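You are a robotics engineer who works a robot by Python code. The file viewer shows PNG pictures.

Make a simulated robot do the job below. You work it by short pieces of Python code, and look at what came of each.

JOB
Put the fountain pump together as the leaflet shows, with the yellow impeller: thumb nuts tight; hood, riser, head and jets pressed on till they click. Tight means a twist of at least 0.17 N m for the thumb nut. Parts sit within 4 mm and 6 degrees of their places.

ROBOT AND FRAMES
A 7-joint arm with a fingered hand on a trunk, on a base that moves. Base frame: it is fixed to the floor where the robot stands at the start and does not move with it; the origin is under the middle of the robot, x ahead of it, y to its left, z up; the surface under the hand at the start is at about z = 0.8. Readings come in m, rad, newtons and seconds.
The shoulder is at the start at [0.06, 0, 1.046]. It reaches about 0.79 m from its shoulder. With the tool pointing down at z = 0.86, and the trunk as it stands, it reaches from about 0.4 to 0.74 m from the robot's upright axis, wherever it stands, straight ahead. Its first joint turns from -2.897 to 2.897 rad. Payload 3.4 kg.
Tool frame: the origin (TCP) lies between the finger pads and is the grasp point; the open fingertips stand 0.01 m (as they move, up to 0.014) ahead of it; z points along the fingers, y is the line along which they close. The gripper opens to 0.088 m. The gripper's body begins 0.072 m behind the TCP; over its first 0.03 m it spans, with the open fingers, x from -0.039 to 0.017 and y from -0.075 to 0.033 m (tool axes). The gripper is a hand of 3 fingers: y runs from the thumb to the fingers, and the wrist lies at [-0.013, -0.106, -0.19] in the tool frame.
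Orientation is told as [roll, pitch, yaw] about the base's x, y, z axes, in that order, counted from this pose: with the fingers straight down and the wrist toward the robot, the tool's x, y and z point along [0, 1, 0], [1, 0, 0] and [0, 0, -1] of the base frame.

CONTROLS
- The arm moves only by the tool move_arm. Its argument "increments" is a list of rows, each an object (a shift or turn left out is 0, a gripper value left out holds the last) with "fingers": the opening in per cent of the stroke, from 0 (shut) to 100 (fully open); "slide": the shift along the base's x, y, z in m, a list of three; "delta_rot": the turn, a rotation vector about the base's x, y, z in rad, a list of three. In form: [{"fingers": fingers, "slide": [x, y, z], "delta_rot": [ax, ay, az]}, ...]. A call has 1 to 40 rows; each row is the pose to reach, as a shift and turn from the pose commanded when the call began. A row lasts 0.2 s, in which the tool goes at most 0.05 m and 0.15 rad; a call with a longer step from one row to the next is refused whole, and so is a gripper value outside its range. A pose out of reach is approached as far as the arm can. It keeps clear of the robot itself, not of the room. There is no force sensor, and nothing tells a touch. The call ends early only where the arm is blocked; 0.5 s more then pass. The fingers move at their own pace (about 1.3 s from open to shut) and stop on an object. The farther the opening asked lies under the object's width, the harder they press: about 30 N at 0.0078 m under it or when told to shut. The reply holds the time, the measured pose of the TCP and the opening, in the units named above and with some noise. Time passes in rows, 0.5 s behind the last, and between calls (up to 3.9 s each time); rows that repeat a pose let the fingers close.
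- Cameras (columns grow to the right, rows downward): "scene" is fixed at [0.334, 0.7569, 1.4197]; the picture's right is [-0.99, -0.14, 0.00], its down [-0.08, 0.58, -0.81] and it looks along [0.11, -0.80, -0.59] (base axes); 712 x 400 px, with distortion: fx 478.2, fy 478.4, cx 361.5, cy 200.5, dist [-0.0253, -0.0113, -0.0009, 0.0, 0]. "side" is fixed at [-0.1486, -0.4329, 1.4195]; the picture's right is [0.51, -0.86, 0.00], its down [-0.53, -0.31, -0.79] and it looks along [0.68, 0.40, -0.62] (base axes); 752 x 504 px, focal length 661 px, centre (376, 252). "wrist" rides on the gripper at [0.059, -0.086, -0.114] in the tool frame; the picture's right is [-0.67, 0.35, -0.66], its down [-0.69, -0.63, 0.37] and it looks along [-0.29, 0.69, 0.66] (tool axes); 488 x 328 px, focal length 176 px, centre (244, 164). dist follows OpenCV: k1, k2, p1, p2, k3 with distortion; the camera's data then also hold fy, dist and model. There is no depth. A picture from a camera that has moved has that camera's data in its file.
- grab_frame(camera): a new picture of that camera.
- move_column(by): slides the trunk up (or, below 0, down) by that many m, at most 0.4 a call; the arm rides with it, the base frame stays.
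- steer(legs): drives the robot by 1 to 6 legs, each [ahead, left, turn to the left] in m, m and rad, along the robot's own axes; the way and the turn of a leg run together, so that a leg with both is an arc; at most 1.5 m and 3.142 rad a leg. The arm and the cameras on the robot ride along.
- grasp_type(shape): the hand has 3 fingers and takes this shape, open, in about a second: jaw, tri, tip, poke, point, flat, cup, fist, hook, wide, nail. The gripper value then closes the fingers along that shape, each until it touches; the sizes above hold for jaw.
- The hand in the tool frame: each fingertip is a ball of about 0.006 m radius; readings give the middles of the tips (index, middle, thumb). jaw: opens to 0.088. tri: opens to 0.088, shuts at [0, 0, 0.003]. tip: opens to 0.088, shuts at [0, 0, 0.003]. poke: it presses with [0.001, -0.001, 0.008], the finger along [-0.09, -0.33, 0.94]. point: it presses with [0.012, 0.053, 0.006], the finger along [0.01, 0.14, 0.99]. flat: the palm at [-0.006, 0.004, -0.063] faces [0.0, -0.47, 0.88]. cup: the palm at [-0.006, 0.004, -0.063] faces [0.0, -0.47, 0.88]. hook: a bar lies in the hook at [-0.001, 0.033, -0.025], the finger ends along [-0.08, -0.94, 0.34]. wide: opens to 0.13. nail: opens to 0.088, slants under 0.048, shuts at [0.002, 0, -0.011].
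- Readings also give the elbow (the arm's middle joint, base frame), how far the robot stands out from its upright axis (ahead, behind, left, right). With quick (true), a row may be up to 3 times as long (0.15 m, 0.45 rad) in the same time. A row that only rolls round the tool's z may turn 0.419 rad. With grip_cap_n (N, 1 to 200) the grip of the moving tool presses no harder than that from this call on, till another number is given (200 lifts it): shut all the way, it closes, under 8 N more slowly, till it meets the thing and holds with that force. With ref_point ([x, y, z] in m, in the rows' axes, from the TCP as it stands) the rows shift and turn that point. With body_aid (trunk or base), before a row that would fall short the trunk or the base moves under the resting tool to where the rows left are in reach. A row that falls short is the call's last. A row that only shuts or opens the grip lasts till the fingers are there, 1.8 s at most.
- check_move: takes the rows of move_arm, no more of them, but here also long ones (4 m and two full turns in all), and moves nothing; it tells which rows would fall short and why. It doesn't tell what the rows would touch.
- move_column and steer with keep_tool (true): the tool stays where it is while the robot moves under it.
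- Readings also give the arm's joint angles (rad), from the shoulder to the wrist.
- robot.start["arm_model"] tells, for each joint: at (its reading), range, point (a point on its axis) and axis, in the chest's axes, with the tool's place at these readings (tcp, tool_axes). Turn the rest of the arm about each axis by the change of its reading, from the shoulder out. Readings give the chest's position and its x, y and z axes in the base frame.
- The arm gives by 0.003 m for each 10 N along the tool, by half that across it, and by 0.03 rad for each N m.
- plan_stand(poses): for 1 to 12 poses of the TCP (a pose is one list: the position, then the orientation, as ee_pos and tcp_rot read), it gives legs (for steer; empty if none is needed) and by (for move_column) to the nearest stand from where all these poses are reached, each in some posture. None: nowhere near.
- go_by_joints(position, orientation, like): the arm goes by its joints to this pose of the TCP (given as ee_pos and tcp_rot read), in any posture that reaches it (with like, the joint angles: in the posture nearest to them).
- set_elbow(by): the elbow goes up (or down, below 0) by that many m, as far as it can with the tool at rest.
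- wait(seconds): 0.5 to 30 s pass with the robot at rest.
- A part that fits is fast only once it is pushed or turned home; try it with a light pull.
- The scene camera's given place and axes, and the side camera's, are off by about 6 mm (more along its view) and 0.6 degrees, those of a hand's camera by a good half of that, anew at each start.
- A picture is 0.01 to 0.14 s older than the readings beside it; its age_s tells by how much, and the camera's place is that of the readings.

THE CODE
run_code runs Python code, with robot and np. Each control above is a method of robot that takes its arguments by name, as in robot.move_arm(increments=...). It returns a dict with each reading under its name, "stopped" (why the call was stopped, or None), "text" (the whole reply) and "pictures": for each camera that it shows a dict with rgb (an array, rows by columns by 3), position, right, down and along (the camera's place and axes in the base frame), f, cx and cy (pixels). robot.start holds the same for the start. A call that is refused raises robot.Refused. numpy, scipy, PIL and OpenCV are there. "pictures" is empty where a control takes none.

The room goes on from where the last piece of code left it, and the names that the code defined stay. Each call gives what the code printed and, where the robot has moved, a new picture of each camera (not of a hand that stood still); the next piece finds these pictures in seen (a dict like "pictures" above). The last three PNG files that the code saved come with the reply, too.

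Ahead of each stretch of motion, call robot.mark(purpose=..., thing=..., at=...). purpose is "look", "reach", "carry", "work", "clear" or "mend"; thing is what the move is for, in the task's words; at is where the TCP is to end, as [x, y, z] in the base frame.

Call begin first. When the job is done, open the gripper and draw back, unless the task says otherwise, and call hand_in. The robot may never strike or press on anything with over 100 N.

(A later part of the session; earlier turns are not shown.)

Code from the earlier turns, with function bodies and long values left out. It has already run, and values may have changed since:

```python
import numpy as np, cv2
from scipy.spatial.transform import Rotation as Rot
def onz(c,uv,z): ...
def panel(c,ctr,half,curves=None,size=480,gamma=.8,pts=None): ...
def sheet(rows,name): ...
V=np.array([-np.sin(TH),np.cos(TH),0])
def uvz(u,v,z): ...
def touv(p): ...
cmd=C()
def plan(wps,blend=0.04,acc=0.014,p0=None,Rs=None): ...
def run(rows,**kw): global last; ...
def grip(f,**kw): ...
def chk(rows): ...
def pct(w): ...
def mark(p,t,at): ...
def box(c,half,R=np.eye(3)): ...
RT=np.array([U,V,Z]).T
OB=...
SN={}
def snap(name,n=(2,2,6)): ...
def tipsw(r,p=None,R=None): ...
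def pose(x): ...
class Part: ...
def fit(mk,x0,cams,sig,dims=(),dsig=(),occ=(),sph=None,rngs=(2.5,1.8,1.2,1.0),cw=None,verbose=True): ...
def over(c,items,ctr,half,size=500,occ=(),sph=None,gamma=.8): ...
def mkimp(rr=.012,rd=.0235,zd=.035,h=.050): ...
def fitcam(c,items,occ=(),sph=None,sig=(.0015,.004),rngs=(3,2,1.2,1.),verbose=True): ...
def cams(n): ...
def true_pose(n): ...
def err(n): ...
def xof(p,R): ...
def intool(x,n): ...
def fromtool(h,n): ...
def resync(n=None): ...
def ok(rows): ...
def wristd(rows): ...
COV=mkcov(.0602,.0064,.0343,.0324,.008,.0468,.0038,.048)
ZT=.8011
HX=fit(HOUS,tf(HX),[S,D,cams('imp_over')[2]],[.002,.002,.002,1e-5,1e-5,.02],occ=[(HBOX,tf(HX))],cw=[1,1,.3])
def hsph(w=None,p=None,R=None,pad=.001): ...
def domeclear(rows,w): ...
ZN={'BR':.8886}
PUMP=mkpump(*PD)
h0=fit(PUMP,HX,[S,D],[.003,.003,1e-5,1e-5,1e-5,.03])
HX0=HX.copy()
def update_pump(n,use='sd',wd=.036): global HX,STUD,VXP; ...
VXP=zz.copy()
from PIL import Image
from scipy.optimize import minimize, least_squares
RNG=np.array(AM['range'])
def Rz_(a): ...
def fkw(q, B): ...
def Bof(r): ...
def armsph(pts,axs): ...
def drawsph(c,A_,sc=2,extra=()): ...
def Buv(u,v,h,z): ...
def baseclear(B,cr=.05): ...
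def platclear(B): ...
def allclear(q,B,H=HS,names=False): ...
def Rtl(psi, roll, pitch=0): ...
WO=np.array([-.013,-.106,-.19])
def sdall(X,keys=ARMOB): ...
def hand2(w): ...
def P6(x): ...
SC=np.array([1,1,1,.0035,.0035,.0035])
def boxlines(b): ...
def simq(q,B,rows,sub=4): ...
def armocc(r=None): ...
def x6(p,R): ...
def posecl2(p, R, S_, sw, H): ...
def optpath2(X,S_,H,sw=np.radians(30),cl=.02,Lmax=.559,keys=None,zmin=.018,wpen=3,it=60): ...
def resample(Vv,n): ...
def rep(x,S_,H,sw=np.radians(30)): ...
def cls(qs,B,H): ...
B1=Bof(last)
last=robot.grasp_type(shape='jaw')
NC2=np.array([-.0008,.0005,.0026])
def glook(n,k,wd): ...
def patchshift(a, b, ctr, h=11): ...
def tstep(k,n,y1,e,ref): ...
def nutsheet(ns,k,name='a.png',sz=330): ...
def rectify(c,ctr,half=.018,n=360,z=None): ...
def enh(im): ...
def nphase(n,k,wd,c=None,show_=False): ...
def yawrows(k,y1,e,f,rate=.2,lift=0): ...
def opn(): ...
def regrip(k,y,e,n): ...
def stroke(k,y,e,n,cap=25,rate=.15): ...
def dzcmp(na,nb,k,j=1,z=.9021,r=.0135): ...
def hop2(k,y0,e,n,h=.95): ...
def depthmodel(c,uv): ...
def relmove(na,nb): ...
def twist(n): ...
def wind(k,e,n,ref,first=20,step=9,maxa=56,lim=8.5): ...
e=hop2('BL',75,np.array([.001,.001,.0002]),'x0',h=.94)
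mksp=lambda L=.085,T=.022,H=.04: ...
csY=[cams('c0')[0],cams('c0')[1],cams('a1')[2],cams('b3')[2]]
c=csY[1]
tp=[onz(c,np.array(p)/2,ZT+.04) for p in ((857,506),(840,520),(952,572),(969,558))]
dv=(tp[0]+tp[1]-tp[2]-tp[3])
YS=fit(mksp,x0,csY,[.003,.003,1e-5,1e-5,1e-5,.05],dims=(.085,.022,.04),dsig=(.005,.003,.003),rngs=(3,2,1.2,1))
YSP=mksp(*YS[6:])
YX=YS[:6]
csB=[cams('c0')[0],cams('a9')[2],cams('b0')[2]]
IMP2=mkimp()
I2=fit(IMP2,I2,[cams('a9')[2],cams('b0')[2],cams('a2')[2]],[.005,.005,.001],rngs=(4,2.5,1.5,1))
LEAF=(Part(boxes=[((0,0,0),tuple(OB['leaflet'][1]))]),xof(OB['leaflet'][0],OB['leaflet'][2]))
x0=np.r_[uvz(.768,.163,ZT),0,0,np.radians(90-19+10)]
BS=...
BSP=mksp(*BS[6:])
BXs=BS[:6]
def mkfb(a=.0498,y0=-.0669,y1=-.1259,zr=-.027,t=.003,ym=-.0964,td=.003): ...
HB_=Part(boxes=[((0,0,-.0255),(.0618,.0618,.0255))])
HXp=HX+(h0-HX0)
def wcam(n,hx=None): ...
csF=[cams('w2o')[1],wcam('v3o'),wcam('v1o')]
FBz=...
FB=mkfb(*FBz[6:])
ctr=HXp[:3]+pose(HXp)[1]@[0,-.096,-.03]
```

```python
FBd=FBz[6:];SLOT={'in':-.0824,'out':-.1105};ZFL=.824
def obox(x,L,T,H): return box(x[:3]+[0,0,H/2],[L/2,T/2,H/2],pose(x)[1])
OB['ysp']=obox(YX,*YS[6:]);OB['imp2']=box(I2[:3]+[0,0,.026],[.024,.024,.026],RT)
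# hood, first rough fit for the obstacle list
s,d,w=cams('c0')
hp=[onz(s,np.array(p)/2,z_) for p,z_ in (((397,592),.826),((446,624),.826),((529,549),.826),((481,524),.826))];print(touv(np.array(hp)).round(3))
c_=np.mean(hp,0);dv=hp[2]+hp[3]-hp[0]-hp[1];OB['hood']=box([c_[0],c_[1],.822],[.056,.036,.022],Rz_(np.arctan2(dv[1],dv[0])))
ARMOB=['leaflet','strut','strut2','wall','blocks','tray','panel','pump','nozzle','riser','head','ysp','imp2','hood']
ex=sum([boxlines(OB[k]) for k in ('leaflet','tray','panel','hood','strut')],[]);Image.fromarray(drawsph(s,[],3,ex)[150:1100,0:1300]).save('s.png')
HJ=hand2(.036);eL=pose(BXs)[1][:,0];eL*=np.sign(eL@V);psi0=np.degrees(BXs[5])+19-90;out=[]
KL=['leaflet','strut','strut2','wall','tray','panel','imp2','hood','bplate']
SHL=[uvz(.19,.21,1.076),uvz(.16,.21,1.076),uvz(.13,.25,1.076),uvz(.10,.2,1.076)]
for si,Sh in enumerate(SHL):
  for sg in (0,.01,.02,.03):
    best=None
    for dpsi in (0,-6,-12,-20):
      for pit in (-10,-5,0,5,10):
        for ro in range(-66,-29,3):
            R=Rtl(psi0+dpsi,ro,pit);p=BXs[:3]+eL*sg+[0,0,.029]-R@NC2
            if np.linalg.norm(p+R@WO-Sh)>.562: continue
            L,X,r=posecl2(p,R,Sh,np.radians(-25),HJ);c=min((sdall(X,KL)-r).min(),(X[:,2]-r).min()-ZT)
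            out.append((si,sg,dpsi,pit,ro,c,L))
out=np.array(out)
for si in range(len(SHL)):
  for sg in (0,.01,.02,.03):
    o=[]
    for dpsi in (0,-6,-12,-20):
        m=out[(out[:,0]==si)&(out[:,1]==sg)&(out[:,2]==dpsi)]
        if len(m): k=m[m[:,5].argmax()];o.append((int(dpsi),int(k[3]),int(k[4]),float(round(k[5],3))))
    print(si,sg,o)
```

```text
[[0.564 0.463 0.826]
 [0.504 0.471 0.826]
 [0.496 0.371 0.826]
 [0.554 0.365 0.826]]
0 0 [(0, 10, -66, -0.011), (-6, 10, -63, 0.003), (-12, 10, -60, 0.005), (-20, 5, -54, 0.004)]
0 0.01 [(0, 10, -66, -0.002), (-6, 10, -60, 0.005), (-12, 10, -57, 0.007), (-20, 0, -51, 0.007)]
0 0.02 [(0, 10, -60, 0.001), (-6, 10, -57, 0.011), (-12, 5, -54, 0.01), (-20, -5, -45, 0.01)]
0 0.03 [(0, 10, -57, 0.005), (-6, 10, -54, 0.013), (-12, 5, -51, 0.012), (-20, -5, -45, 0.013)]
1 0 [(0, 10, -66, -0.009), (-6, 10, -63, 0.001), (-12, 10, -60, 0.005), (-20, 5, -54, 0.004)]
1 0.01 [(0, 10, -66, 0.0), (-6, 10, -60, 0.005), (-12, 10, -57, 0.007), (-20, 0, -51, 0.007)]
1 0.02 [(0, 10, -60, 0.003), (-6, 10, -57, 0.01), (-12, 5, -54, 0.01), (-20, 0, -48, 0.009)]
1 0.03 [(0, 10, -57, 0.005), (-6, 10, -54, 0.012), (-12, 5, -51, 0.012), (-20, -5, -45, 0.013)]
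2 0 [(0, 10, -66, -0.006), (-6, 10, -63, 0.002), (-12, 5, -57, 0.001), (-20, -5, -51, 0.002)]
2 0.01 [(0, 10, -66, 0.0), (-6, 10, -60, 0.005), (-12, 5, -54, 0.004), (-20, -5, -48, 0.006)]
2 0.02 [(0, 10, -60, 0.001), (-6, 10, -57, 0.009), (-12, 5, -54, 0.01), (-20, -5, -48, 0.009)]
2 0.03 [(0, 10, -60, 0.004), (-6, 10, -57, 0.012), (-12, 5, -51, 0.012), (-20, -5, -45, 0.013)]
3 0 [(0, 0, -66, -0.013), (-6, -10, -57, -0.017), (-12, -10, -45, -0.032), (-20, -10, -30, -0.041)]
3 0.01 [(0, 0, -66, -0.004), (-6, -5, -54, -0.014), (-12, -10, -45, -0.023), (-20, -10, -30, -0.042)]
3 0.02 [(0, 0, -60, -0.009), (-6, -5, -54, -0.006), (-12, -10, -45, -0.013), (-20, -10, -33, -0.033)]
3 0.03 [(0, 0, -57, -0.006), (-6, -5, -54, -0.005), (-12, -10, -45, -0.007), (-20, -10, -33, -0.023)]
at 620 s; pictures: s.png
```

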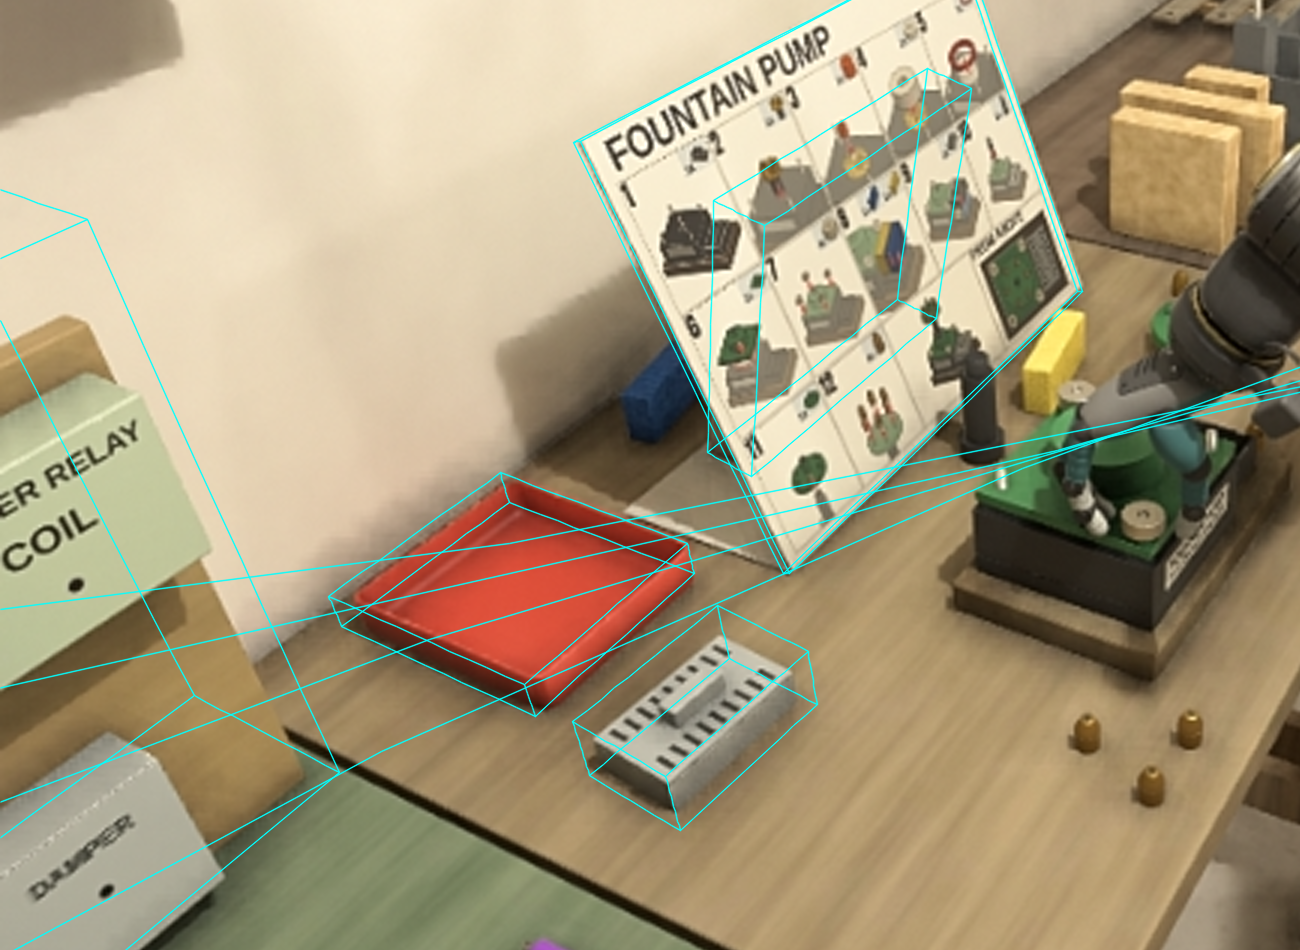

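```python
KL=['leaflet','strut','strut2','wall','tray','panel','imp2','hood','bplate']
def bestgrip(Sh,sg,hz=.026,show_=False):
    def f(x):
        R=Rtl(*x);p=BXs[:3]+eL*sg+[0,0,hz]-R@NC2;L,X,r=posecl2(p,R,Sh,np.radians(-25),HJ)
        return np.r_[np.maximum(.02-(sdall(X,KL)-r),0),np.maximum(.02-(X[:,2]-r-ZT),0),max(L-.558,0)*4,(x[0]-psi0)*2e-4,x[2]*5e-4]
    x=least_squares(f,[0,-52,4.],x_scale=1).x;R=Rtl(*x);p=BXs[:3]+eL*sg+[0,0,hz]-R@NC2
    return x.round(1),rep(np.r_[touv(p),x],Sh,HJ,np.radians(-25))
for u_,v_ in ((.09,.17),(.10,.16),(.11,.15),(.115,.13),(.12,.11),(.10,.18)):
    B=Buv(u_,v_,19,1.075);Sh=np.array([B[0]+.0605,B[1],B[3]]);print(u_,v_,B[:2].round(3),'base',baseclear(B).min().round(3),'plat',platclear(B).min().round(3))
    for sg in (.015,.028): print('    ',sg,bestgrip(Sh,sg))
```

```text
0.09 0.17 [0.14  0.131] base 0.028 plat 0.035
     0.015 (array([-32.3, -28.6, -21.5]), (np.float64(0.558), {'leaflet': (0.013, -3), 'wall': (0.015, 7), 'tray': (0.018, 47)}))
     0.028 (array([-22.7, -34.7, -14.6]), (np.float64(0.554), {'leaflet': (0.017, -3), 'wall': (0.014, 7), 'tray': (0.019, 47)}))
0.1 0.16 [0.147 0.119] base 0.03 plat 0.025
     0.015 (array([-34.6, -28.5, -21.3]), (np.float64(0.558), {'leaflet': (0.015, -3), 'wall': (0.015, 7), 'tray': (0.018, 47)}))
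     0.028 (array([-23. , -34.6, -14.7]), (np.float64(0.548), {'leaflet': (0.017, -3), 'wall': (0.014, 7), 'tray': (0.019, 47)}))
0.11 0.15 [0.153 0.106] base 0.035 plat 0.015
     0.015 (array([-36.6, -28.5, -21. ]), (np.float64(0.558), {'leaflet': (0.015, -4), 'wall': (0.015, 7), 'tray': (0.019, 47)}))
     0.028 (array([-23.3, -34.5, -14.7]), (np.float64(0.542), {'leaflet': (0.017, -3), 'wall': (0.014, 7), 'tray': (0.019, 47)}))
0.115 0.13 [0.151 0.085] base 0.052 plat 0.019
     0.015 (array([-36.4, -28.3, -21.8]), (np.float64(0.558), {'leaflet': (0.013, -4), 'wall': (0.015, 7), 'tray': (0.018, 47)}))
     0.028 (array([-25.1, -34. , -15.1]), (np.float64(0.548), {'leaflet': (0.017, -3), 'wall': (0.014, 7), 'tray': (0.019, 47)}))
0.12 0.11 [0.149 0.065] base 0.071 plat 0.017
     0.015 (array([-35.9, -28. , -22.5]), (np.float64(0.558), {'leaflet': (0.011, -4), 'wall': (0.016, 7), 'tray': (0.017, 47)}))
     0.028 (array([-26.1, -33.5, -16. ]), (np.float64(0.551), {'leaflet': (0.017, -3), 'wall': (0.015, 7), 'tray': (0.019, 47)}))
0.1 0.18 [0.153 0.138] base 0.014 plat 0.025
     0.015 (array([-35.9, -28.6, -20.3]), (np.float64(0.558), {'leaflet': (0.017, -4), 'wall': (0.015, 7), 'tray': (0.02, 47)}))
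     0.028 (array([-20.5, -35.5, -13.8]), (np.float64(0.539), {'leaflet': (0.017, -3), 'wall': (0.014, 7), 'tray': (0.019, 47)}))
at 620 s; pictures: none, as the robot has not moved
```

```python
B3=np.array([.142,.098,0,1.075]);S3=np.array([B3[0]+.0605,B3[1],B3[3]]);print(baseclear(B3).min(),platclear(B3).min(),[platclear(B1+(B3-B1)*t).min().round(3) for t in (.5,.75,.9)])
out=[]
for sg in (.015,.02,.025,.03):
  for psi in (6,3,0,-3,-6):
    for pit in (-6,-3,0,3,6):
      for ro in range(-62,-40,1):
        R=Rtl(psi,ro,pit);p=BXs[:3]+eL*sg+[0,0,.027]-R@NC2
        if np.linalg.norm(p+R@WO-S3)>.56: continue
        L,X,r=posecl2(p,R,S3,np.radians(-30),HJ);out.append((sg,psi,pit,ro,min((sdall(X,KL)-r).min(),(X[:,2]-r).min()-ZT),L))
out=np.array(out)
for sg in (.015,.02,.025,.03):
    for psi in (6,3,0,-3,-6):
        m=out[(out[:,0]==sg)&(out[:,1]==psi)]
        if len(m):
            k=m[m[:,4].argmax()];R=Rtl(psi,k[3],k[2]);print(k.round(3),rep(np.r_[touv(BXs[:3]+eL*sg+[0,0,.027]-R@NC2),psi,k[3],k[2]],S3,HJ,np.radians(-30))[1])
```

```text
0.04815219932209064 0.024373740024343213 [np.float64(0.097), np.float64(0.061), np.float64(0.04)]
[  0.015   6.      6.    -57.      0.003   0.537] {'leaflet': (0.004, -3), 'wall': (0.011, 19), 'tray': (0.003, 47)}
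[  0.015   3.      6.    -56.      0.005   0.545] {'leaflet': (0.005, -3), 'wall': (0.01, 19), 'tray': (0.006, 47)}
[  0.015   0.      6.    -55.      0.007   0.553] {'leaflet': (0.007, -3), 'wall': (0.009, 19), 'tray': (0.008, 47)}
[  0.015  -3.      3.    -53.      0.007   0.555] {'leaflet': (0.007, -3), 'wall': (0.009, 19), 'tray': (0.008, 47)}
[  0.015  -6.      0.    -51.      0.008   0.556] {'leaflet': (0.008, -3), 'wall': (0.009, 7), 'tray': (0.008, 47)}
[  0.02    6.      6.    -56.      0.006   0.537] {'leaflet': (0.007, -3), 'wall': (0.012, 19), 'tray': (0.006, 47)}
[  0.02    3.      6.    -55.      0.008   0.545] {'leaflet': (0.008, -3), 'wall': (0.011, 19), 'tray': (0.008, 47)}
[  0.02    0.      6.    -54.      0.009   0.553] {'leaflet': (0.009, -3), 'wall': (0.01, 19), 'tray': (0.01, 47)}
[  0.02   -3.      3.    -52.      0.01    0.554] {'leaflet': (0.01, -3), 'wall': (0.01, 19), 'tray': (0.011, 47)}
[  0.02   -6.      0.    -50.      0.01    0.555] {'leaflet': (0.01, -3), 'wall': (0.01, 7), 'tray': (0.01, 47)}
[  0.025   6.      6.    -55.      0.008   0.537] {'leaflet': (0.009, -1), 'wall': (0.013, 19), 'tray': (0.008, 47)}
[  0.025   3.      6.    -54.      0.01    0.544] {'leaflet': (0.011, -3), 'wall': (0.012, 19), 'tray': (0.01, 47)}
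[  0.025   0.      6.    -53.      0.011   0.552] {'leaflet': (0.012, -3), 'wall': (0.011, 19), 'tray': (0.013, 47)}
[  0.025  -3.      3.    -51.      0.011   0.553] {'leaflet': (0.012, -3), 'wall': (0.011, 19), 'tray': (0.013, 47)}
[  0.025  -6.      0.    -49.      0.011   0.554] {'leaflet': (0.013, -3), 'wall': (0.011, 7), 'tray': (0.013, 47)}
[  0.03    6.      6.    -54.      0.01    0.536] {'leaflet': (0.011, -1), 'strut': (0.025, 27), 'wall': (0.014, 19), 'tray': (0.01, 47)}
[  0.03    3.      6.    -53.      0.013   0.544] {'leaflet': (0.013, -3), 'wall': (0.013, 19), 'tray': (0.013, 47)}
[  0.03    0.      3.    -51.      0.013   0.545] {'leaflet': (0.014, -3), 'wall': (0.013, 19), 'tray': (0.013, 47)}
[  0.03   -3.      0.    -49.      0.013   0.546] {'leaflet': (0.014, -3), 'wall': (0.013, 7), 'tray': (0.013, 47)}
[  0.03   -6.     -3.    -46.      0.013   0.545] {'leaflet': (0.013, -3), 'wall': (0.013, 7), 'tray': (0.015, 47)}
at 620 s; pictures: none, as the robot has not moved
```

```python
G5=np.array([2,-53,5.]);R5=Rtl(*G5);p5=BXs[:3]+eL*.025+[0,0,.027]-R5@NC2
SWL=np.radians(-25)
def fh(x):
    L,X,r=posecl2(*P6(x),S3,SWL,HJ);return np.r_[np.maximum(.022-(sdall(X,KL)-r),0)*3,max(L-.558,0)*10,(x[:3]-touv(p5)-[0,.004,.034])*[1,.5,3],(x[3:]-G5)*.0012]
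xb=least_squares(fh,np.r_[touv(p5)+[0,0,.034],G5],x_scale=1/SC).x;print(xb.round(3),rep(xb,S3,HJ,SWL))
pl=np.array([.47,.10,.965]);Rl=Rtl(35,-25,3);xa=np.r_[touv(pl+(B3-B1)[[0,1,2]]*[1,1,0]),35,-25,3];print(xa,rep(xa,S3,HJ,SWL))
PF=optpath2(resample([xa,[.64,.36,.94,10,-35,4],[.73,.30,.90,0,-45,5],xb],22),S3,HJ,sw=SWL,keys=KL)
for x in PF[::2]: print(x.round(3),rep(x,S3,HJ,SWL))
lift=plan([dict(p=cmd.p+[0,0,.03],v=.02,b=.012),dict(p=pl,R=Rl,f=pct(.04))]);print(domeclear(lift,.036),wristd(lift))
q1=simq(last['joint angles'],B1,lift)[-1];qs=simq(q1,B3,[(*P6(x),None) for x in PF[1:]]+[(p5,R5,None)]);print(q1.round(2),qs[-1].round(2),np.minimum(qs-RNG[:,0],RNG[:,1]-qs).min(0).round(2),cls(qs,B3,HJ),touv(fkw(qs[-1],B3)[2][3]))
assert ok(lift) and domeclear(lift,.036).min()>2
mark('clear','thumb nut',pl);run(lift,grip_cap_n=12)
```

```text
[  0.755   0.201   0.863   0.035 -55.935   3.813] (np.float64(0.54), {'leaflet': (0.022, 42), 'wall': (0.021, 19)})
[  0.5171   0.3832   0.965   35.     -25.       3.    ] (np.float64(0.337), {})
[  0.517   0.383   0.965  35.    -25.      3.   ] (np.float64(0.337), {})
[  0.542   0.37    0.954  31.297 -28.217   3.217] (np.float64(0.351), {})
[  0.567   0.357   0.944  27.598 -31.433   3.432] (np.float64(0.368), {})
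[  0.592   0.344   0.933  23.909 -34.642   3.646] (np.float64(0.387), {})
[  0.617   0.33    0.923  20.241 -37.841   3.855] (np.float64(0.409), {})
[  0.642   0.316   0.912  16.616 -41.019   4.055] (np.float64(0.431), {'leaflet': (0.024, 24)})
[  0.665   0.3     0.902  13.073 -44.155   4.238] (np.float64(0.454), {'leaflet': (0.02, 27)})
[  0.688   0.282   0.893   9.661 -47.21    4.381] (np.float64(0.477), {})
[  0.709   0.262   0.883   6.445 -50.107   4.441] (np.float64(0.498), {'leaflet': (0.022, 40)})
[  0.729   0.24    0.875   3.577 -52.699   4.337] (np.float64(0.517), {'leaflet': (0.02, 40)})
[  0.746   0.214   0.867   1.149 -54.911   4.019] (np.float64(0.533), {'leaflet': (0.02, 41)})
[ 4. 12. 15. 20. 27. 33. 39. 43. 46. 47.] (np.float64(0.331), np.float64(0.373))
[-1.69  0.9  -1.55  2.14  1.09  0.5  -0.84] [-0.5   1.8  -1.56  0.9   0.83  0.79 -0.03] [1.23 0.26 0.96 0.45 1.78 1.14 2.18] [0.05  0.05  0.05  0.05  0.05  0.05  0.05  0.042 0.032 0.024 0.02  0.02  0.024 0.029 0.027 0.022 0.02  0.02  0.021 0.02  0.021 0.003] [0.3563 0.3217 1.0149]
t 623.0 ee [0.4705, 0.1004, 0.9654] err mm [0.5 0.4 0.4] rot err [-0.002  0.004 -0.   ] w 0.0396 stopped None
   q [-1.686, 0.885, -1.55, 2.133, 1.058, 0.503, -0.822] elbow [0.0696, 0.2076, 1.2412] chest z 1.0752 tips [[0.0047, 0.0252, 0.0034], [-0.0092, 0.025, 0.0026], [-0.0008, -0.0258, 0.0022]]
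at 623 s; pictures: scene, wrist, side
```

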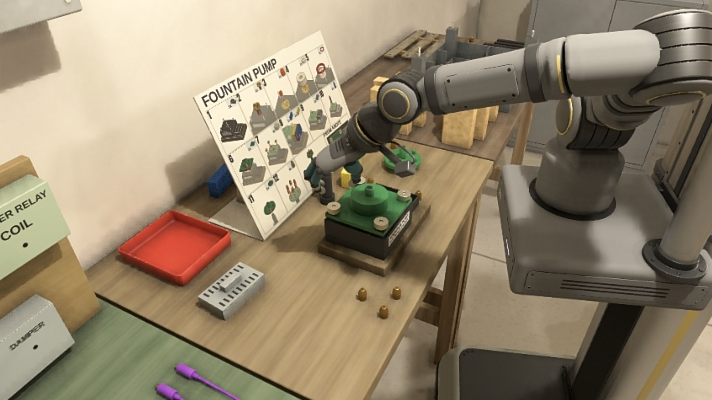

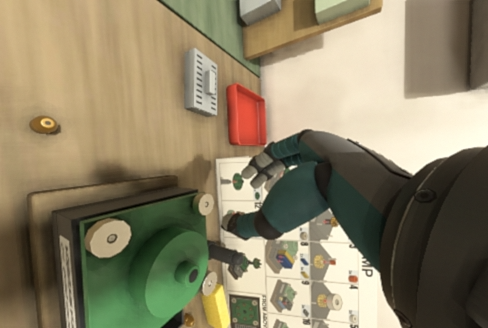

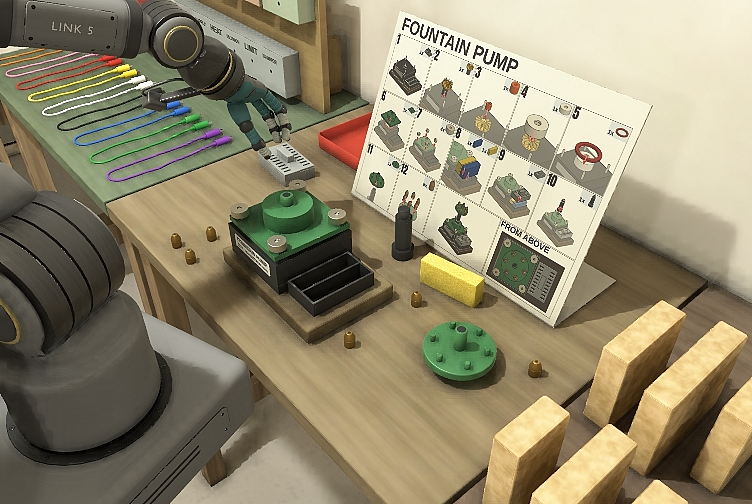

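```python
mark('reach','blue sponge',p5)
last=robot.steer(legs=[[float(B3[0]-B1[0]),float(B3[1]-B1[1]),0]]);print(last['stopped'],last['robot x, y, heading'],last['ee_pos'])
s,d,w=snap('g0');resync('g0');B3=Bof(last);S3=np.array([B3[0]+.0605,B3[1],B3[3]]);print(B3,platclear(B3).min())
wps=[dict(p=P6(x)[0],R=P6(x)[1],v=.04 if i<3 else .022) for i,x in enumerate(np.vstack([PF[2:-1:2],PF[-1:]]))]
rows=plan(wps,blend=.015);r2=plan([dict(p=p5,R=R5,v=.008)],p0=rows[-1][0],Rs=rows[-1][1]);print(chk(rows+r2)[:200])
qs=simq(last['joint angles'],B3,rows+r2);print(cls(qs,B3,HJ),qs[-1].round(2),allclear(qs[-1],B3,HJ,True))
for sw in (-90,-60,-30,0): print(sw,rep(np.r_[touv(p5),G5],S3,HJ,np.radians(sw)))
```

```text
None [0.1422, 0.1023, 0.002] [0.6166, 0.1952, 0.9656]
[0.1443 0.0975 0.     1.0746] 0.022094428987824127
every row is in reach
fingertips at the last pose, as now bent (base frame): [[0.807, -0.078, 0.821], [0.805, -0.086, 0.832], [0.758, -0.066, 0.831]]
[0.05  0.05  0.05  0.05  0.043 0.028 0.02  0.02  0.028 0.026 0.02  0.019 0.02  0.02  0.021 0.017 0.013 0.009 0.006 0.003] [-0.51  1.8  -1.55  0.92  0.82  0.78 -0.03] ({'leaflet': (np.float64(0.003), 16), 'strut': (np.float64(0.026), 46), 'strut2': (np.float64(0.048), 59), 'wall': (np.float64(0.012), 38), 'tray': (np.float64(0.011), 66)}, np.float64(0.0142))
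-90 (np.float64(0.542), {'leaflet': (0.007, -1), 'wall': (0.012, 19), 'tray': (0.011, 47)})
-60 (np.float64(0.542), {'leaflet': (0.01, -1), 'wall': (0.012, 19), 'tray': (0.011, 47)})
-30 (np.float64(0.542), {'leaflet': (0.01, -3), 'wall': (0.012, 19), 'tray': (0.011, 47)})
0 (np.float64(0.542), {'leaflet': (0.005, -3), 'wall': (0.012, 19), 'tray': (0.011, 47)})
at 625 s; pictures: scene, wrist, side
```

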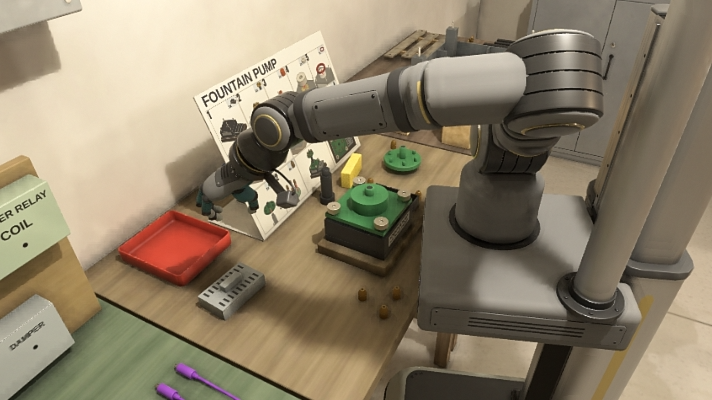

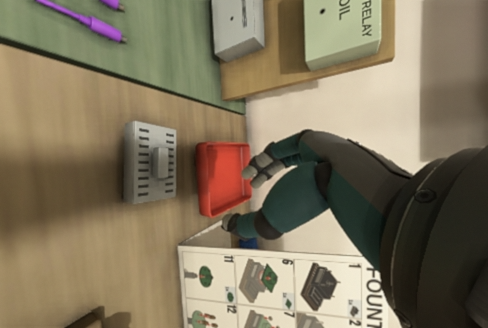

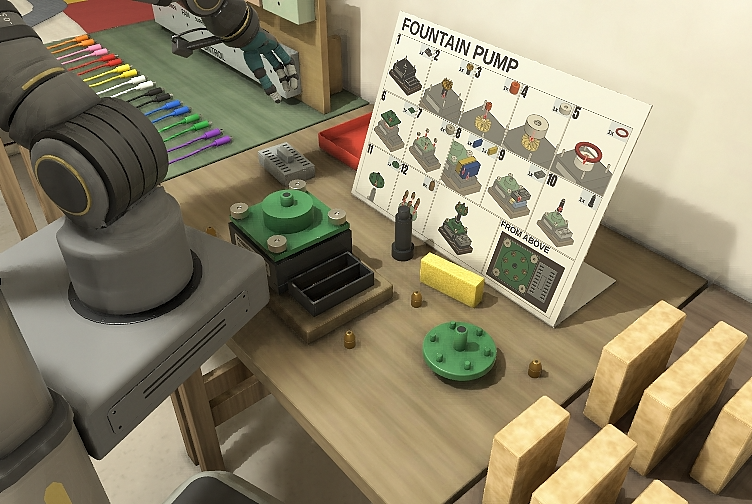

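```python
assert ok(rows);mark('reach','blue sponge',p5);run(rows)
s,d,w=snap('g1');print(err('g1'));sph=hsph(.04)
zB=fit(BSP,BXs,[w],[.003,.003,.002,1e-5,1e-5,.03],sph=sph,rngs=(3,2,1.2,1));print(touv(zB[:3]),np.degrees(zB[5])+19)
p_,R_,pts,axs=fkw(np.array(last['joint angles']),B3);A_=np.vstack([armsph(pts,axs),np.c_[p_+HJ[:,:3]@R_.T,HJ[:,3]]])
sheet([[over(w,[(BSP,zB)],zB[:3]+[0,0,.02],.09,600,sph=sph,gamma=.6),drawsph(s,A_[12:],4,boxlines(OB['leaflet']))[450:1050,550:1150]]],'a.png')
```

```text
t 629.0 ee [0.7783, -0.0551, 0.8632] err mm [-0.7  0.9  0. ] rot err [ 0.003 -0.001  0.002] w 0.0396 stopped None
   q [-0.576, 1.772, -1.588, 0.974, 0.782, 0.845, -0.021] elbow [0.437, 0.2073, 1.0248] chest z 1.0746 tips [[0.0047, 0.0252, 0.0034], [-0.0092, 0.025, 0.0026], [-0.0008, -0.0258, 0.0022]]
[-0.0005  0.0013  0.    ]
fit [ 0.7809 -0.0973  0.8021] tilt [ 0.  -0.  83.8] dims [] sd mm [0.19 0.63 0.2 ] [0.  0.  0.2] n [141]
[0.77   0.1622 0.8021] 102.81016039449614
at 629 s; pictures: scene, wrist, side, a.png
```

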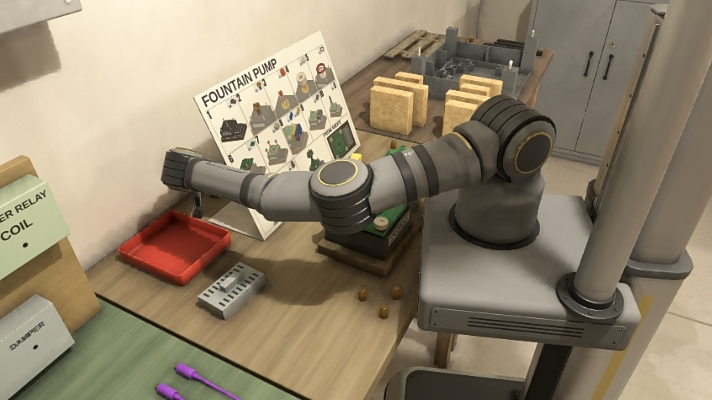

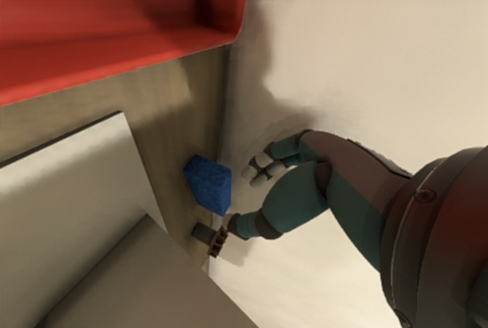

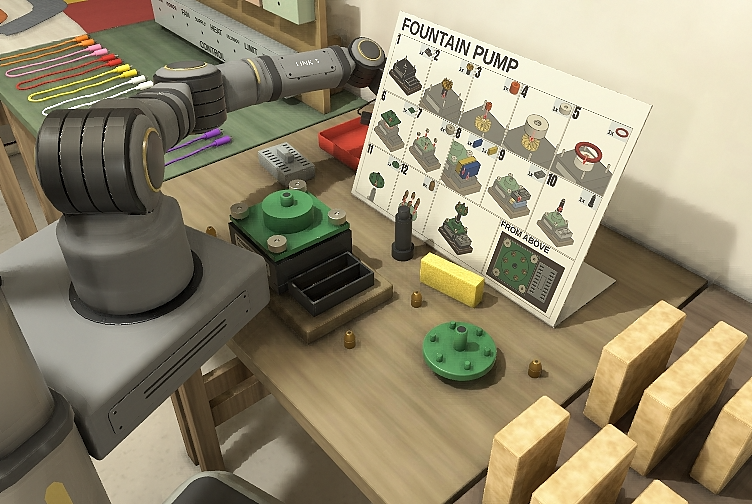

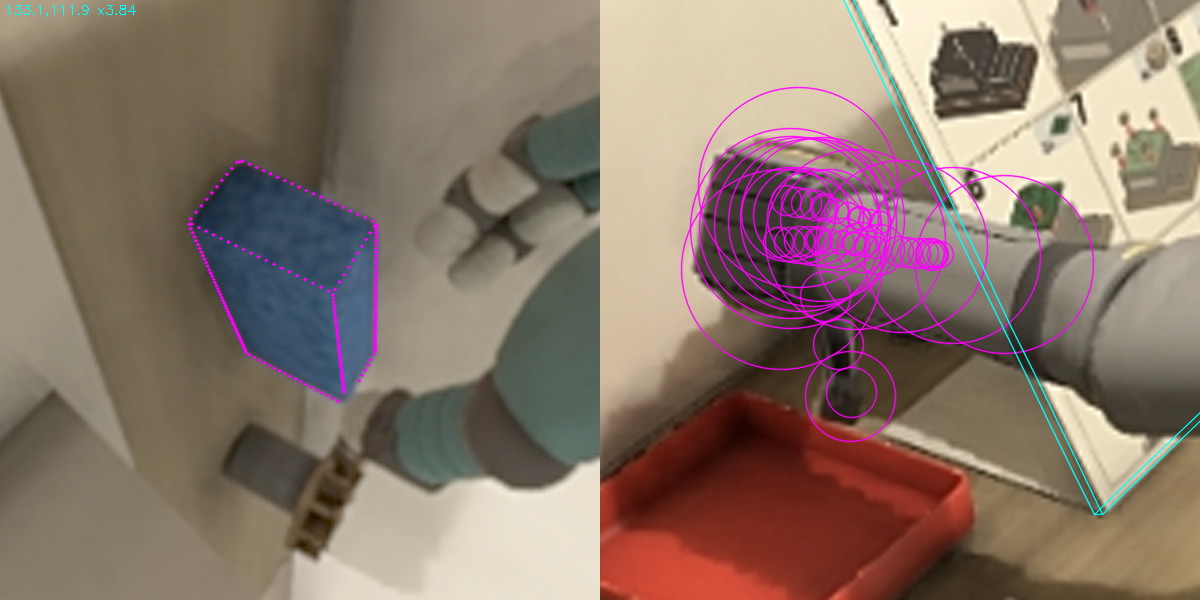

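```python
BXs=zB.copy();out=[]
for psi in (5,2,-1):
  for pit in (2,4,6):
    for ro in range(-58,-48):
        R=Rtl(psi,ro,pit);p=BXs[:3]+eL*.026+[0,0,.027]-R@NC2;L,X,r=posecl2(p,R,S3,np.radians(-90),HJ)
        out.append((min((sdall(X,KL)-r).min(),(X[:,2]-r).min()-ZT),L,psi,ro,pit))
out=np.array(sorted(out,reverse=True));print(out[:4].round(3))
G5=out[0,2:];R5=Rtl(*G5);p5=BXs[:3]+eL*.026+[0,0,.027]-R5@NC2-err('g1')*.7
rows=plan([dict(p=p5+[0,0,.022],R=R5,v=.01,b=.004),dict(p=p5,v=.007)]);qs=simq(last['joint angles'],B3,rows);print(cls(qs,B3,hand2(.04)));assert ok(rows)
run(rows)
s,d,w=snap('g2');sph=hsph(.04);z=fit(BSP,BXs,[w],[.002,.002,.001,1e-5,1e-5,.02],sph=sph);tp=tipsw(last,*true_pose('g2'));print(((tp-z[:3])@pose(z)[1]*1e3).round(1))
Image.fromarray(over(w,[(BSP,z)],z[:3]+[0,0,.02],.08,700,sph=sph,gamma=.6)).save('a.png')
```

```text
[[  0.011   0.548  -1.    -52.      4.   ]
 [  0.011   0.545   2.    -54.      6.   ]
 [  0.011   0.554  -1.    -54.      6.   ]
 [  0.011   0.553  -1.    -53.      6.   ]]
[0.014 0.008 0.005 0.006 0.008 0.009]
t 630.7 ee [0.7858, -0.0704, 0.8303] err mm [ 1.1 -0.5  0.2] rot err [ 0.     0.001 -0.001] w 0.0396 stopped None
   q [-0.464, 1.792, -1.564, 0.843, 0.789, 0.843, 0.052] elbow [0.4485, 0.1788, 1.0178] chest z 1.0746 tips [[0.0047, 0.0252, 0.0034], [-0.0092, 0.025, 0.0026], [-0.0008, -0.0258, 0.0022]]
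fit [ 0.7813 -0.0969  0.8028] tilt [-0. -0. 84.] dims [] sd mm [0.16 0.56 0.13] [0.  0.  0.3] n [108]
[[ 21.  -25.5  20.8]
 [ 13.2 -24.1  32.2]
 [ 30.9  24.1  29.3]]
at 631 s; pictures: scene, wrist, side, a.png
```

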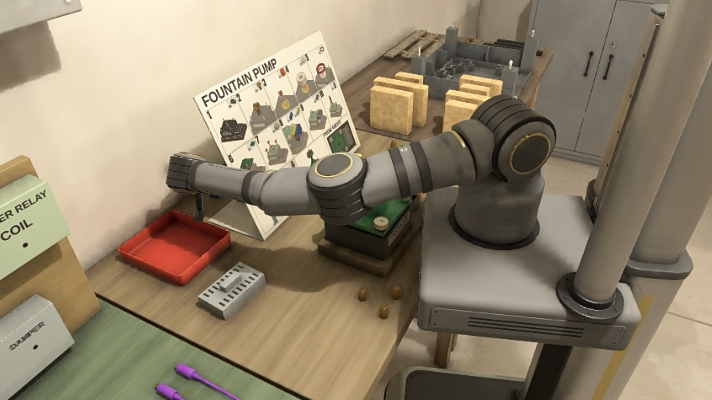

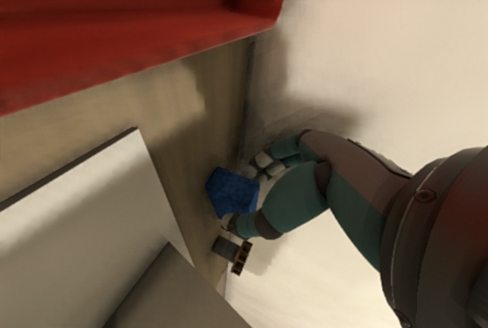

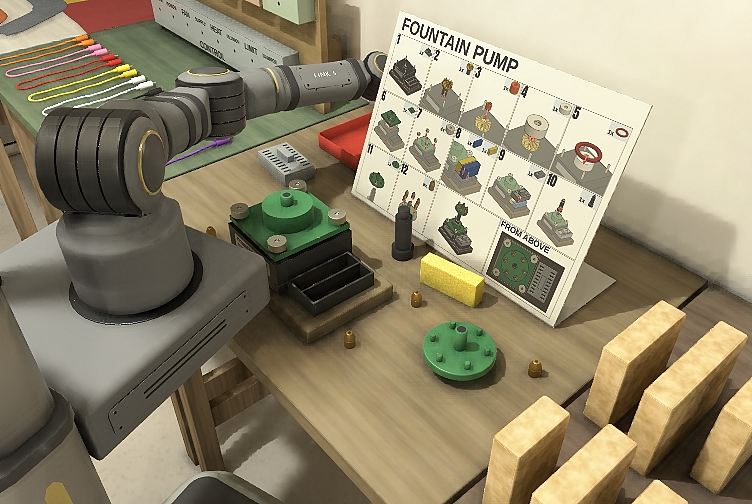

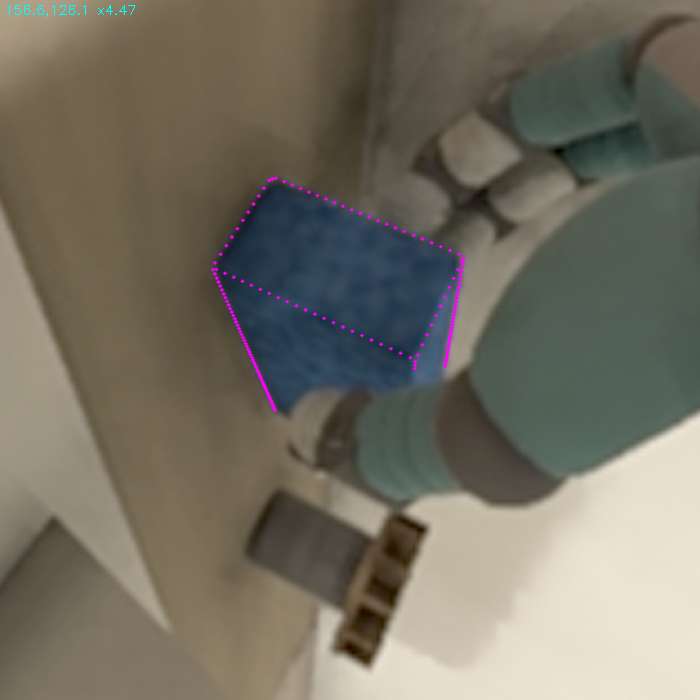

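```python
run([(cmd.p,cmd.R,pct(.03))],grip_cap_n=12);grip(5,grip_cap_n=12)
def spfit(n,P_,x0,use='w',sig=(.003,.003,.002,.06,.06,.15),wd=.02,rngs=(4,3,2,1.2,1),occ=()):
    s,d,w=cams(n);sph=np.vstack([hsph(wd,SN[n]['p'],SN[n]['R']),armocc(SN[n]['r'])[:-4]]);cs=[c for c,k in zip((s,d,w),'sdw') if k in use]
    z=fit(P_,x0,cs,list(sig),sph=sph,rngs=rngs,occ=occ);return z,sph
s,d,w=snap('g3',(1,1,4));xg=z.copy();ang=np.radians(G5[0]+90-19)-xg[5];cp=cmd.p+cmd.R@NC2;xg[:2]=cp[:2]+Rz_(ang)[:2,:2]@(xg[:2]-cp[:2]);xg[5]+=ang
z3,sph=spfit('g3',BSP,xg);hB=intool(z3,'g3')
mark('carry','blue sponge',HXp[:3]+pose(HXp)[1]@[0,SLOT['out'],-.024])
run(plan([dict(p=cmd.p+uvz(-.002,.005,.016),v=.008)]))
s,d,w=snap('g4',(1,1,3));z4,sph=spfit('g4',BSP,fromtool(hB,'g4'));print(np.degrees(Rot.from_matrix(hB[1].T@intool(z4,'g4')[1]).as_rotvec()).round(1),intool(z4,'g4')[0]-hB[0],last['t'])
sheet([[over(cams('g3')[2],[(BSP,z3)],z3[:3]+[0,0,.02],.08,600,sph=hsph(.02,SN['g3']['p'],SN['g3']['R']),gamma=.6),over(w,[(BSP,z4)],z4[:3]+[0,0,.02],.08,600,sph=sph,gamma=.6)]],'a.png')
```

```text
t 631.9 ee [0.7859, -0.07, 0.8301] err mm [ 1.2 -0.1 -0. ] rot err [ 0.     0.001 -0.001] w 0.03 stopped None
   q [-0.464, 1.794, -1.564, 0.843, 0.789, 0.843, 0.052] elbow [0.4485, 0.1788, 1.0178] chest z 1.0746 tips [[0.0043, 0.0203, 0.0032], [-0.0088, 0.021, 0.0023], [-0.0005, -0.0212, 0.0012]]
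t 633.0 ee [0.7859, -0.07, 0.8301] err mm [ 1.2 -0.1 -0. ] rot err [ 0.     0.001 -0.001] w 0.021 stopped None
   q [-0.464, 1.794, -1.564, 0.843, 0.789, 0.843, 0.052] elbow [0.4485, 0.1788, 1.0178] chest z 1.0746 tips [[0.0049, 0.0158, 0.0029], [-0.01, 0.0157, 0.0026], [-0.0004, -0.015, 0.0025]]
fit [ 0.7752 -0.0952  0.8036] tilt [-0.8 -0.6 69.8] dims [] sd mm [0.3  0.81 0.16] [0.3 0.6 0.3] n [99]
t 634.2 ee [0.7842, -0.065, 0.8471] err mm [-0.2 -0.5  1. ] rot err [ 0.     0.001 -0.001] w 0.0208 stopped None
   q [-0.496, 1.759, -1.557, 0.887, 0.784, 0.848, 0.019] elbow [0.4459, 0.19, 1.0244] chest z 1.0746 tips [[0.0049, 0.0158, 0.0029], [-0.01, 0.0157, 0.0026], [-0.0004, -0.015, 0.0025]]
fit [ 0.7752 -0.0927  0.8195] tilt [-0.8 -2.4 70. ] dims [] sd mm [0.25 0.76 0.15] [0.3 0.6 0.3] n [104]
[-1.7 -0.6  0.1] [-0.0004  0.0018  0.0015] 634.2
at 634 s; pictures: scene, wrist, side, a.png
```

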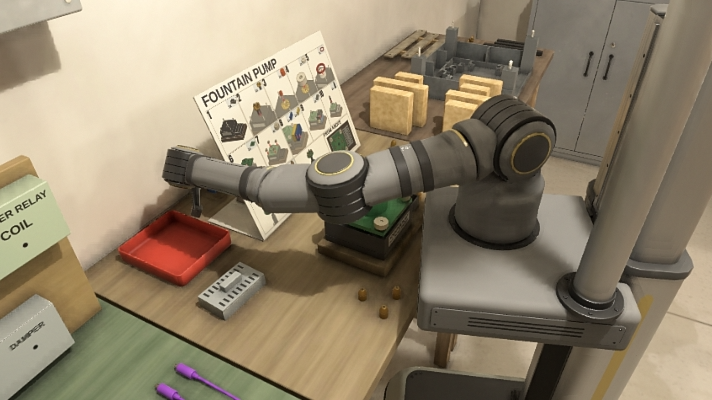

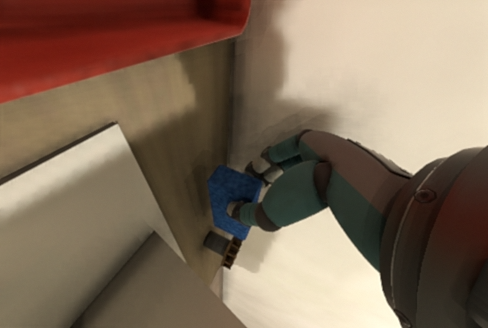

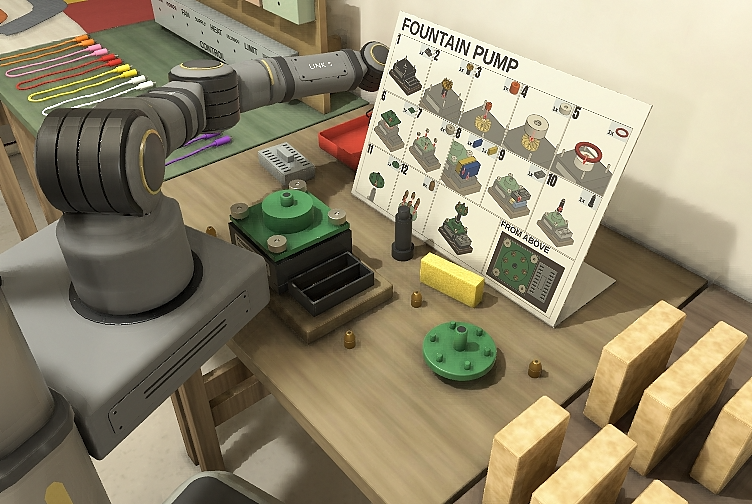

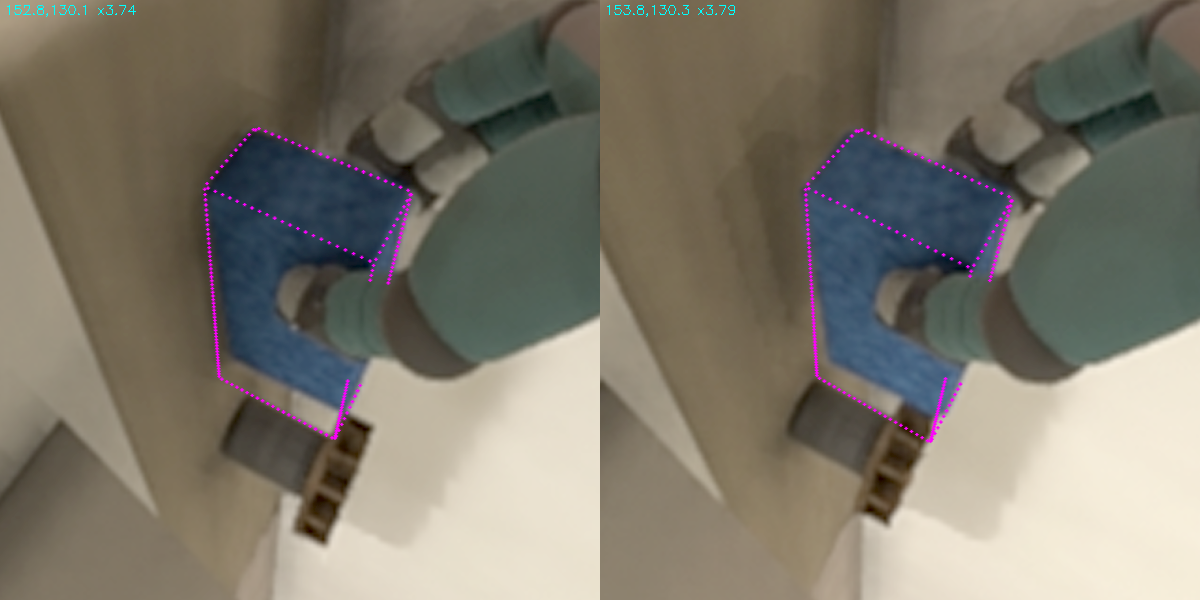

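```python
def turned(x,ang,cp):
    x=x.copy();x[:2]=cp[:2]+Rz_(ang)[:2,:2]@(x[:2]-cp[:2]);x[5]+=ang;return x
z3,_=spfit('g3',BSP,turned(z3,np.radians(5.5),SN['g3']['p']),sig=(.003,.003,.002,.03,.03,.05),rngs=(2.5,2,1.2,1));hB=intool(z3,'g3')
z4,sph=spfit('g4',BSP,fromtool(hB,'g4'),sig=(.003,.003,.002,.03,.03,.05),rngs=(2.5,2,1.2,1));h4=intool(z4,'g4');print(np.degrees(Rot.from_matrix(hB[1].T@h4[1]).as_rotvec()).round(1),h4[0]-hB[0])
s,d,w=snap('g5',(1,1,4));z5,sph=spfit('g5',BSP,z4,sig=(.003,.003,.002,.03,.03,.05),rngs=(2.5,2,1.2,1));h5=intool(z5,'g5');print(np.degrees(Rot.from_matrix(hB[1].T@h5[1]).as_rotvec()).round(1),h5[0]-hB[0],last['t'])
hB=h5;Image.fromarray(over(w,[(BSP,z5)],z5[:3]+[0,0,.02],.08,600,sph=sph,gamma=.6)).save('a.png')
# hand + sponge as spheres
def spsph(h,L=.09,T=.0215,H=.04):
    P_=np.array([[x,0,z_] for x in np.linspace(-L/2+.008,L/2-.008,7) for z_ in (.008,H-.008)]);return np.c_[h[0]+P_@h[1].T,np.full(len(P_),.014)]
HB2=np.vstack([hand2(.021),spsph(hB)])
xa=x6(cmd.p,cmd.R);xe=np.array([.55,.40,.96,10,-45,4.])
PG=optpath2(resample([xa,[.75,.23,.875,0,-52,4],[.74,.31,.90,-10,-48,4],[.68,.385,.93,-5,-45,4],xe],26),S3,HB2,sw=np.radians(-90),keys=KL,cl=.022,zmin=.015)
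for x in PG[::2]: print(x.round(3),rep(x,S3,HB2,np.radians(-90)))
```

```text
fit [ 0.7782 -0.0965  0.8038] tilt [-1.1  0.4 75.1] dims [] sd mm [0.23 0.71 0.17] [0.3 0.4 0.2] n [114]
fit [ 0.7774 -0.0916  0.8198] tilt [-0.4 -0.4 74.8] dims [] sd mm [0.21 0.57 0.15] [0.2 0.5 0.2] n [137]
[-0.6 -0.9 -0.3] [ 0.0008  0.0002 -0.    ]
fit [ 0.7774 -0.0916  0.8198] tilt [-0.4 -0.5 74.8] dims [] sd mm [0.21 0.59 0.15] [0.2 0.5 0.2] n [132]
[-0.7 -0.9 -0.3] [ 0.0008  0.0002 -0.    ] 634.2
[  0.763   0.194   0.846  -1.    -52.      4.   ] (np.float64(0.545), {'leaflet': (0.013, -1), 'wall': (0.017, 19)})
[  0.752   0.218   0.855   0.209 -51.799   3.888] (np.float64(0.538), {})
[  0.74    0.24    0.864   1.556 -51.392   3.778] (np.float64(0.531), {})
[  0.728   0.262   0.874   2.917 -50.87    3.687] (np.float64(0.523), {'strut': (0.024, 48)})
[  0.714   0.283   0.882   4.173 -50.27    3.643] (np.float64(0.515), {'strut': (0.022, 48), 'tray': (0.025, 60)})
[  0.699   0.302   0.891   5.296 -49.621   3.648] (np.float64(0.508), {})
[  0.682   0.321   0.899   6.335 -48.95    3.677] (np.float64(0.5), {})
[  0.665   0.339   0.907   7.301 -48.274   3.719] (np.float64(0.493), {})
[  0.647   0.356   0.916   8.171 -47.607   3.767] (np.float64(0.486), {})
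[  0.628   0.371   0.925   8.878 -46.968   3.818] (np.float64(0.478), {'leaflet': (0.021, 49)})
[  0.607   0.381   0.935   9.337 -46.379   3.87 ] (np.float64(0.469), {})
[  0.584   0.389   0.945   9.647 -45.818   3.922] (np.float64(0.458), {})
[  0.562   0.397   0.955   9.889 -45.271   3.974] (np.float64(0.448), {})
at 634 s; pictures: a.png
```

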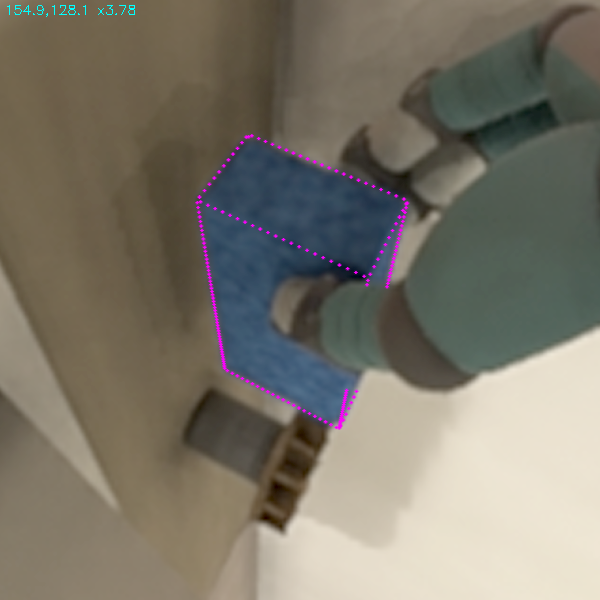

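```python
wps=[dict(p=P6(x)[0],R=P6(x)[1],v=.022 if i<8 else .035) for i,x in enumerate(np.vstack([PG[2:-1:2],PG[-1:]]))]
rows=plan(wps,blend=.015);qs=simq(last['joint angles'],B3,rows);c_=cls(qs,B3,HB2);print(c_);assert ok(rows) and c_.min()>.008
run(rows)
s,d,w=snap('g6',(1,1,3));z6,sph=spfit('g6',BSP,fromtool(hB,'g6'),use='wd',sig=(.003,.003,.003,.06,.06,.05),rngs=(3,2,1.2,1));h6=intool(z6,'g6');print(np.degrees(Rot.from_matrix(hB[1].T@h6[1]).as_rotvec()).round(1),h6[0]-hB[0],last['t'])
sheet([[over(c,[(BSP,z6)],z6[:3]+[0,0,.02],.08,480,sph=sph,gamma=.7) for c in (s,d,w)]],'a.png')
```

```text
[0.017 0.026 0.03  0.026 0.021 0.024 0.032 0.038 0.043 0.033 0.023 0.022 0.036 0.05  0.05  0.05 ]
t 637.8 ee [0.6483, 0.1988, 0.9593] err mm [-2.  -0.3 -0.7] rot err [-0.001  0.    -0.004] w 0.0207 stopped None
   q [-1.471, 1.529, -1.635, 1.634, 0.805, 1.019, -0.112] elbow [0.2647, 0.3534, 1.0871] chest z 1.0765 tips [[0.0047, 0.0158, 0.0031], [-0.01, 0.0157, 0.0026], [-0.0004, -0.015, 0.0025]]
fit [0.6474 0.1736 0.9276] tilt [ 6.6 -0.9 85. ] dims [] sd mm [0.17 0.24 0.11] [0.2 0.4 0.2] n [157, 179]
[ 0.9 -0.1 -0. ] [-0.0006  0.0004  0.0014] 637.8
at 638 s; pictures: scene, wrist, side, a.png
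```

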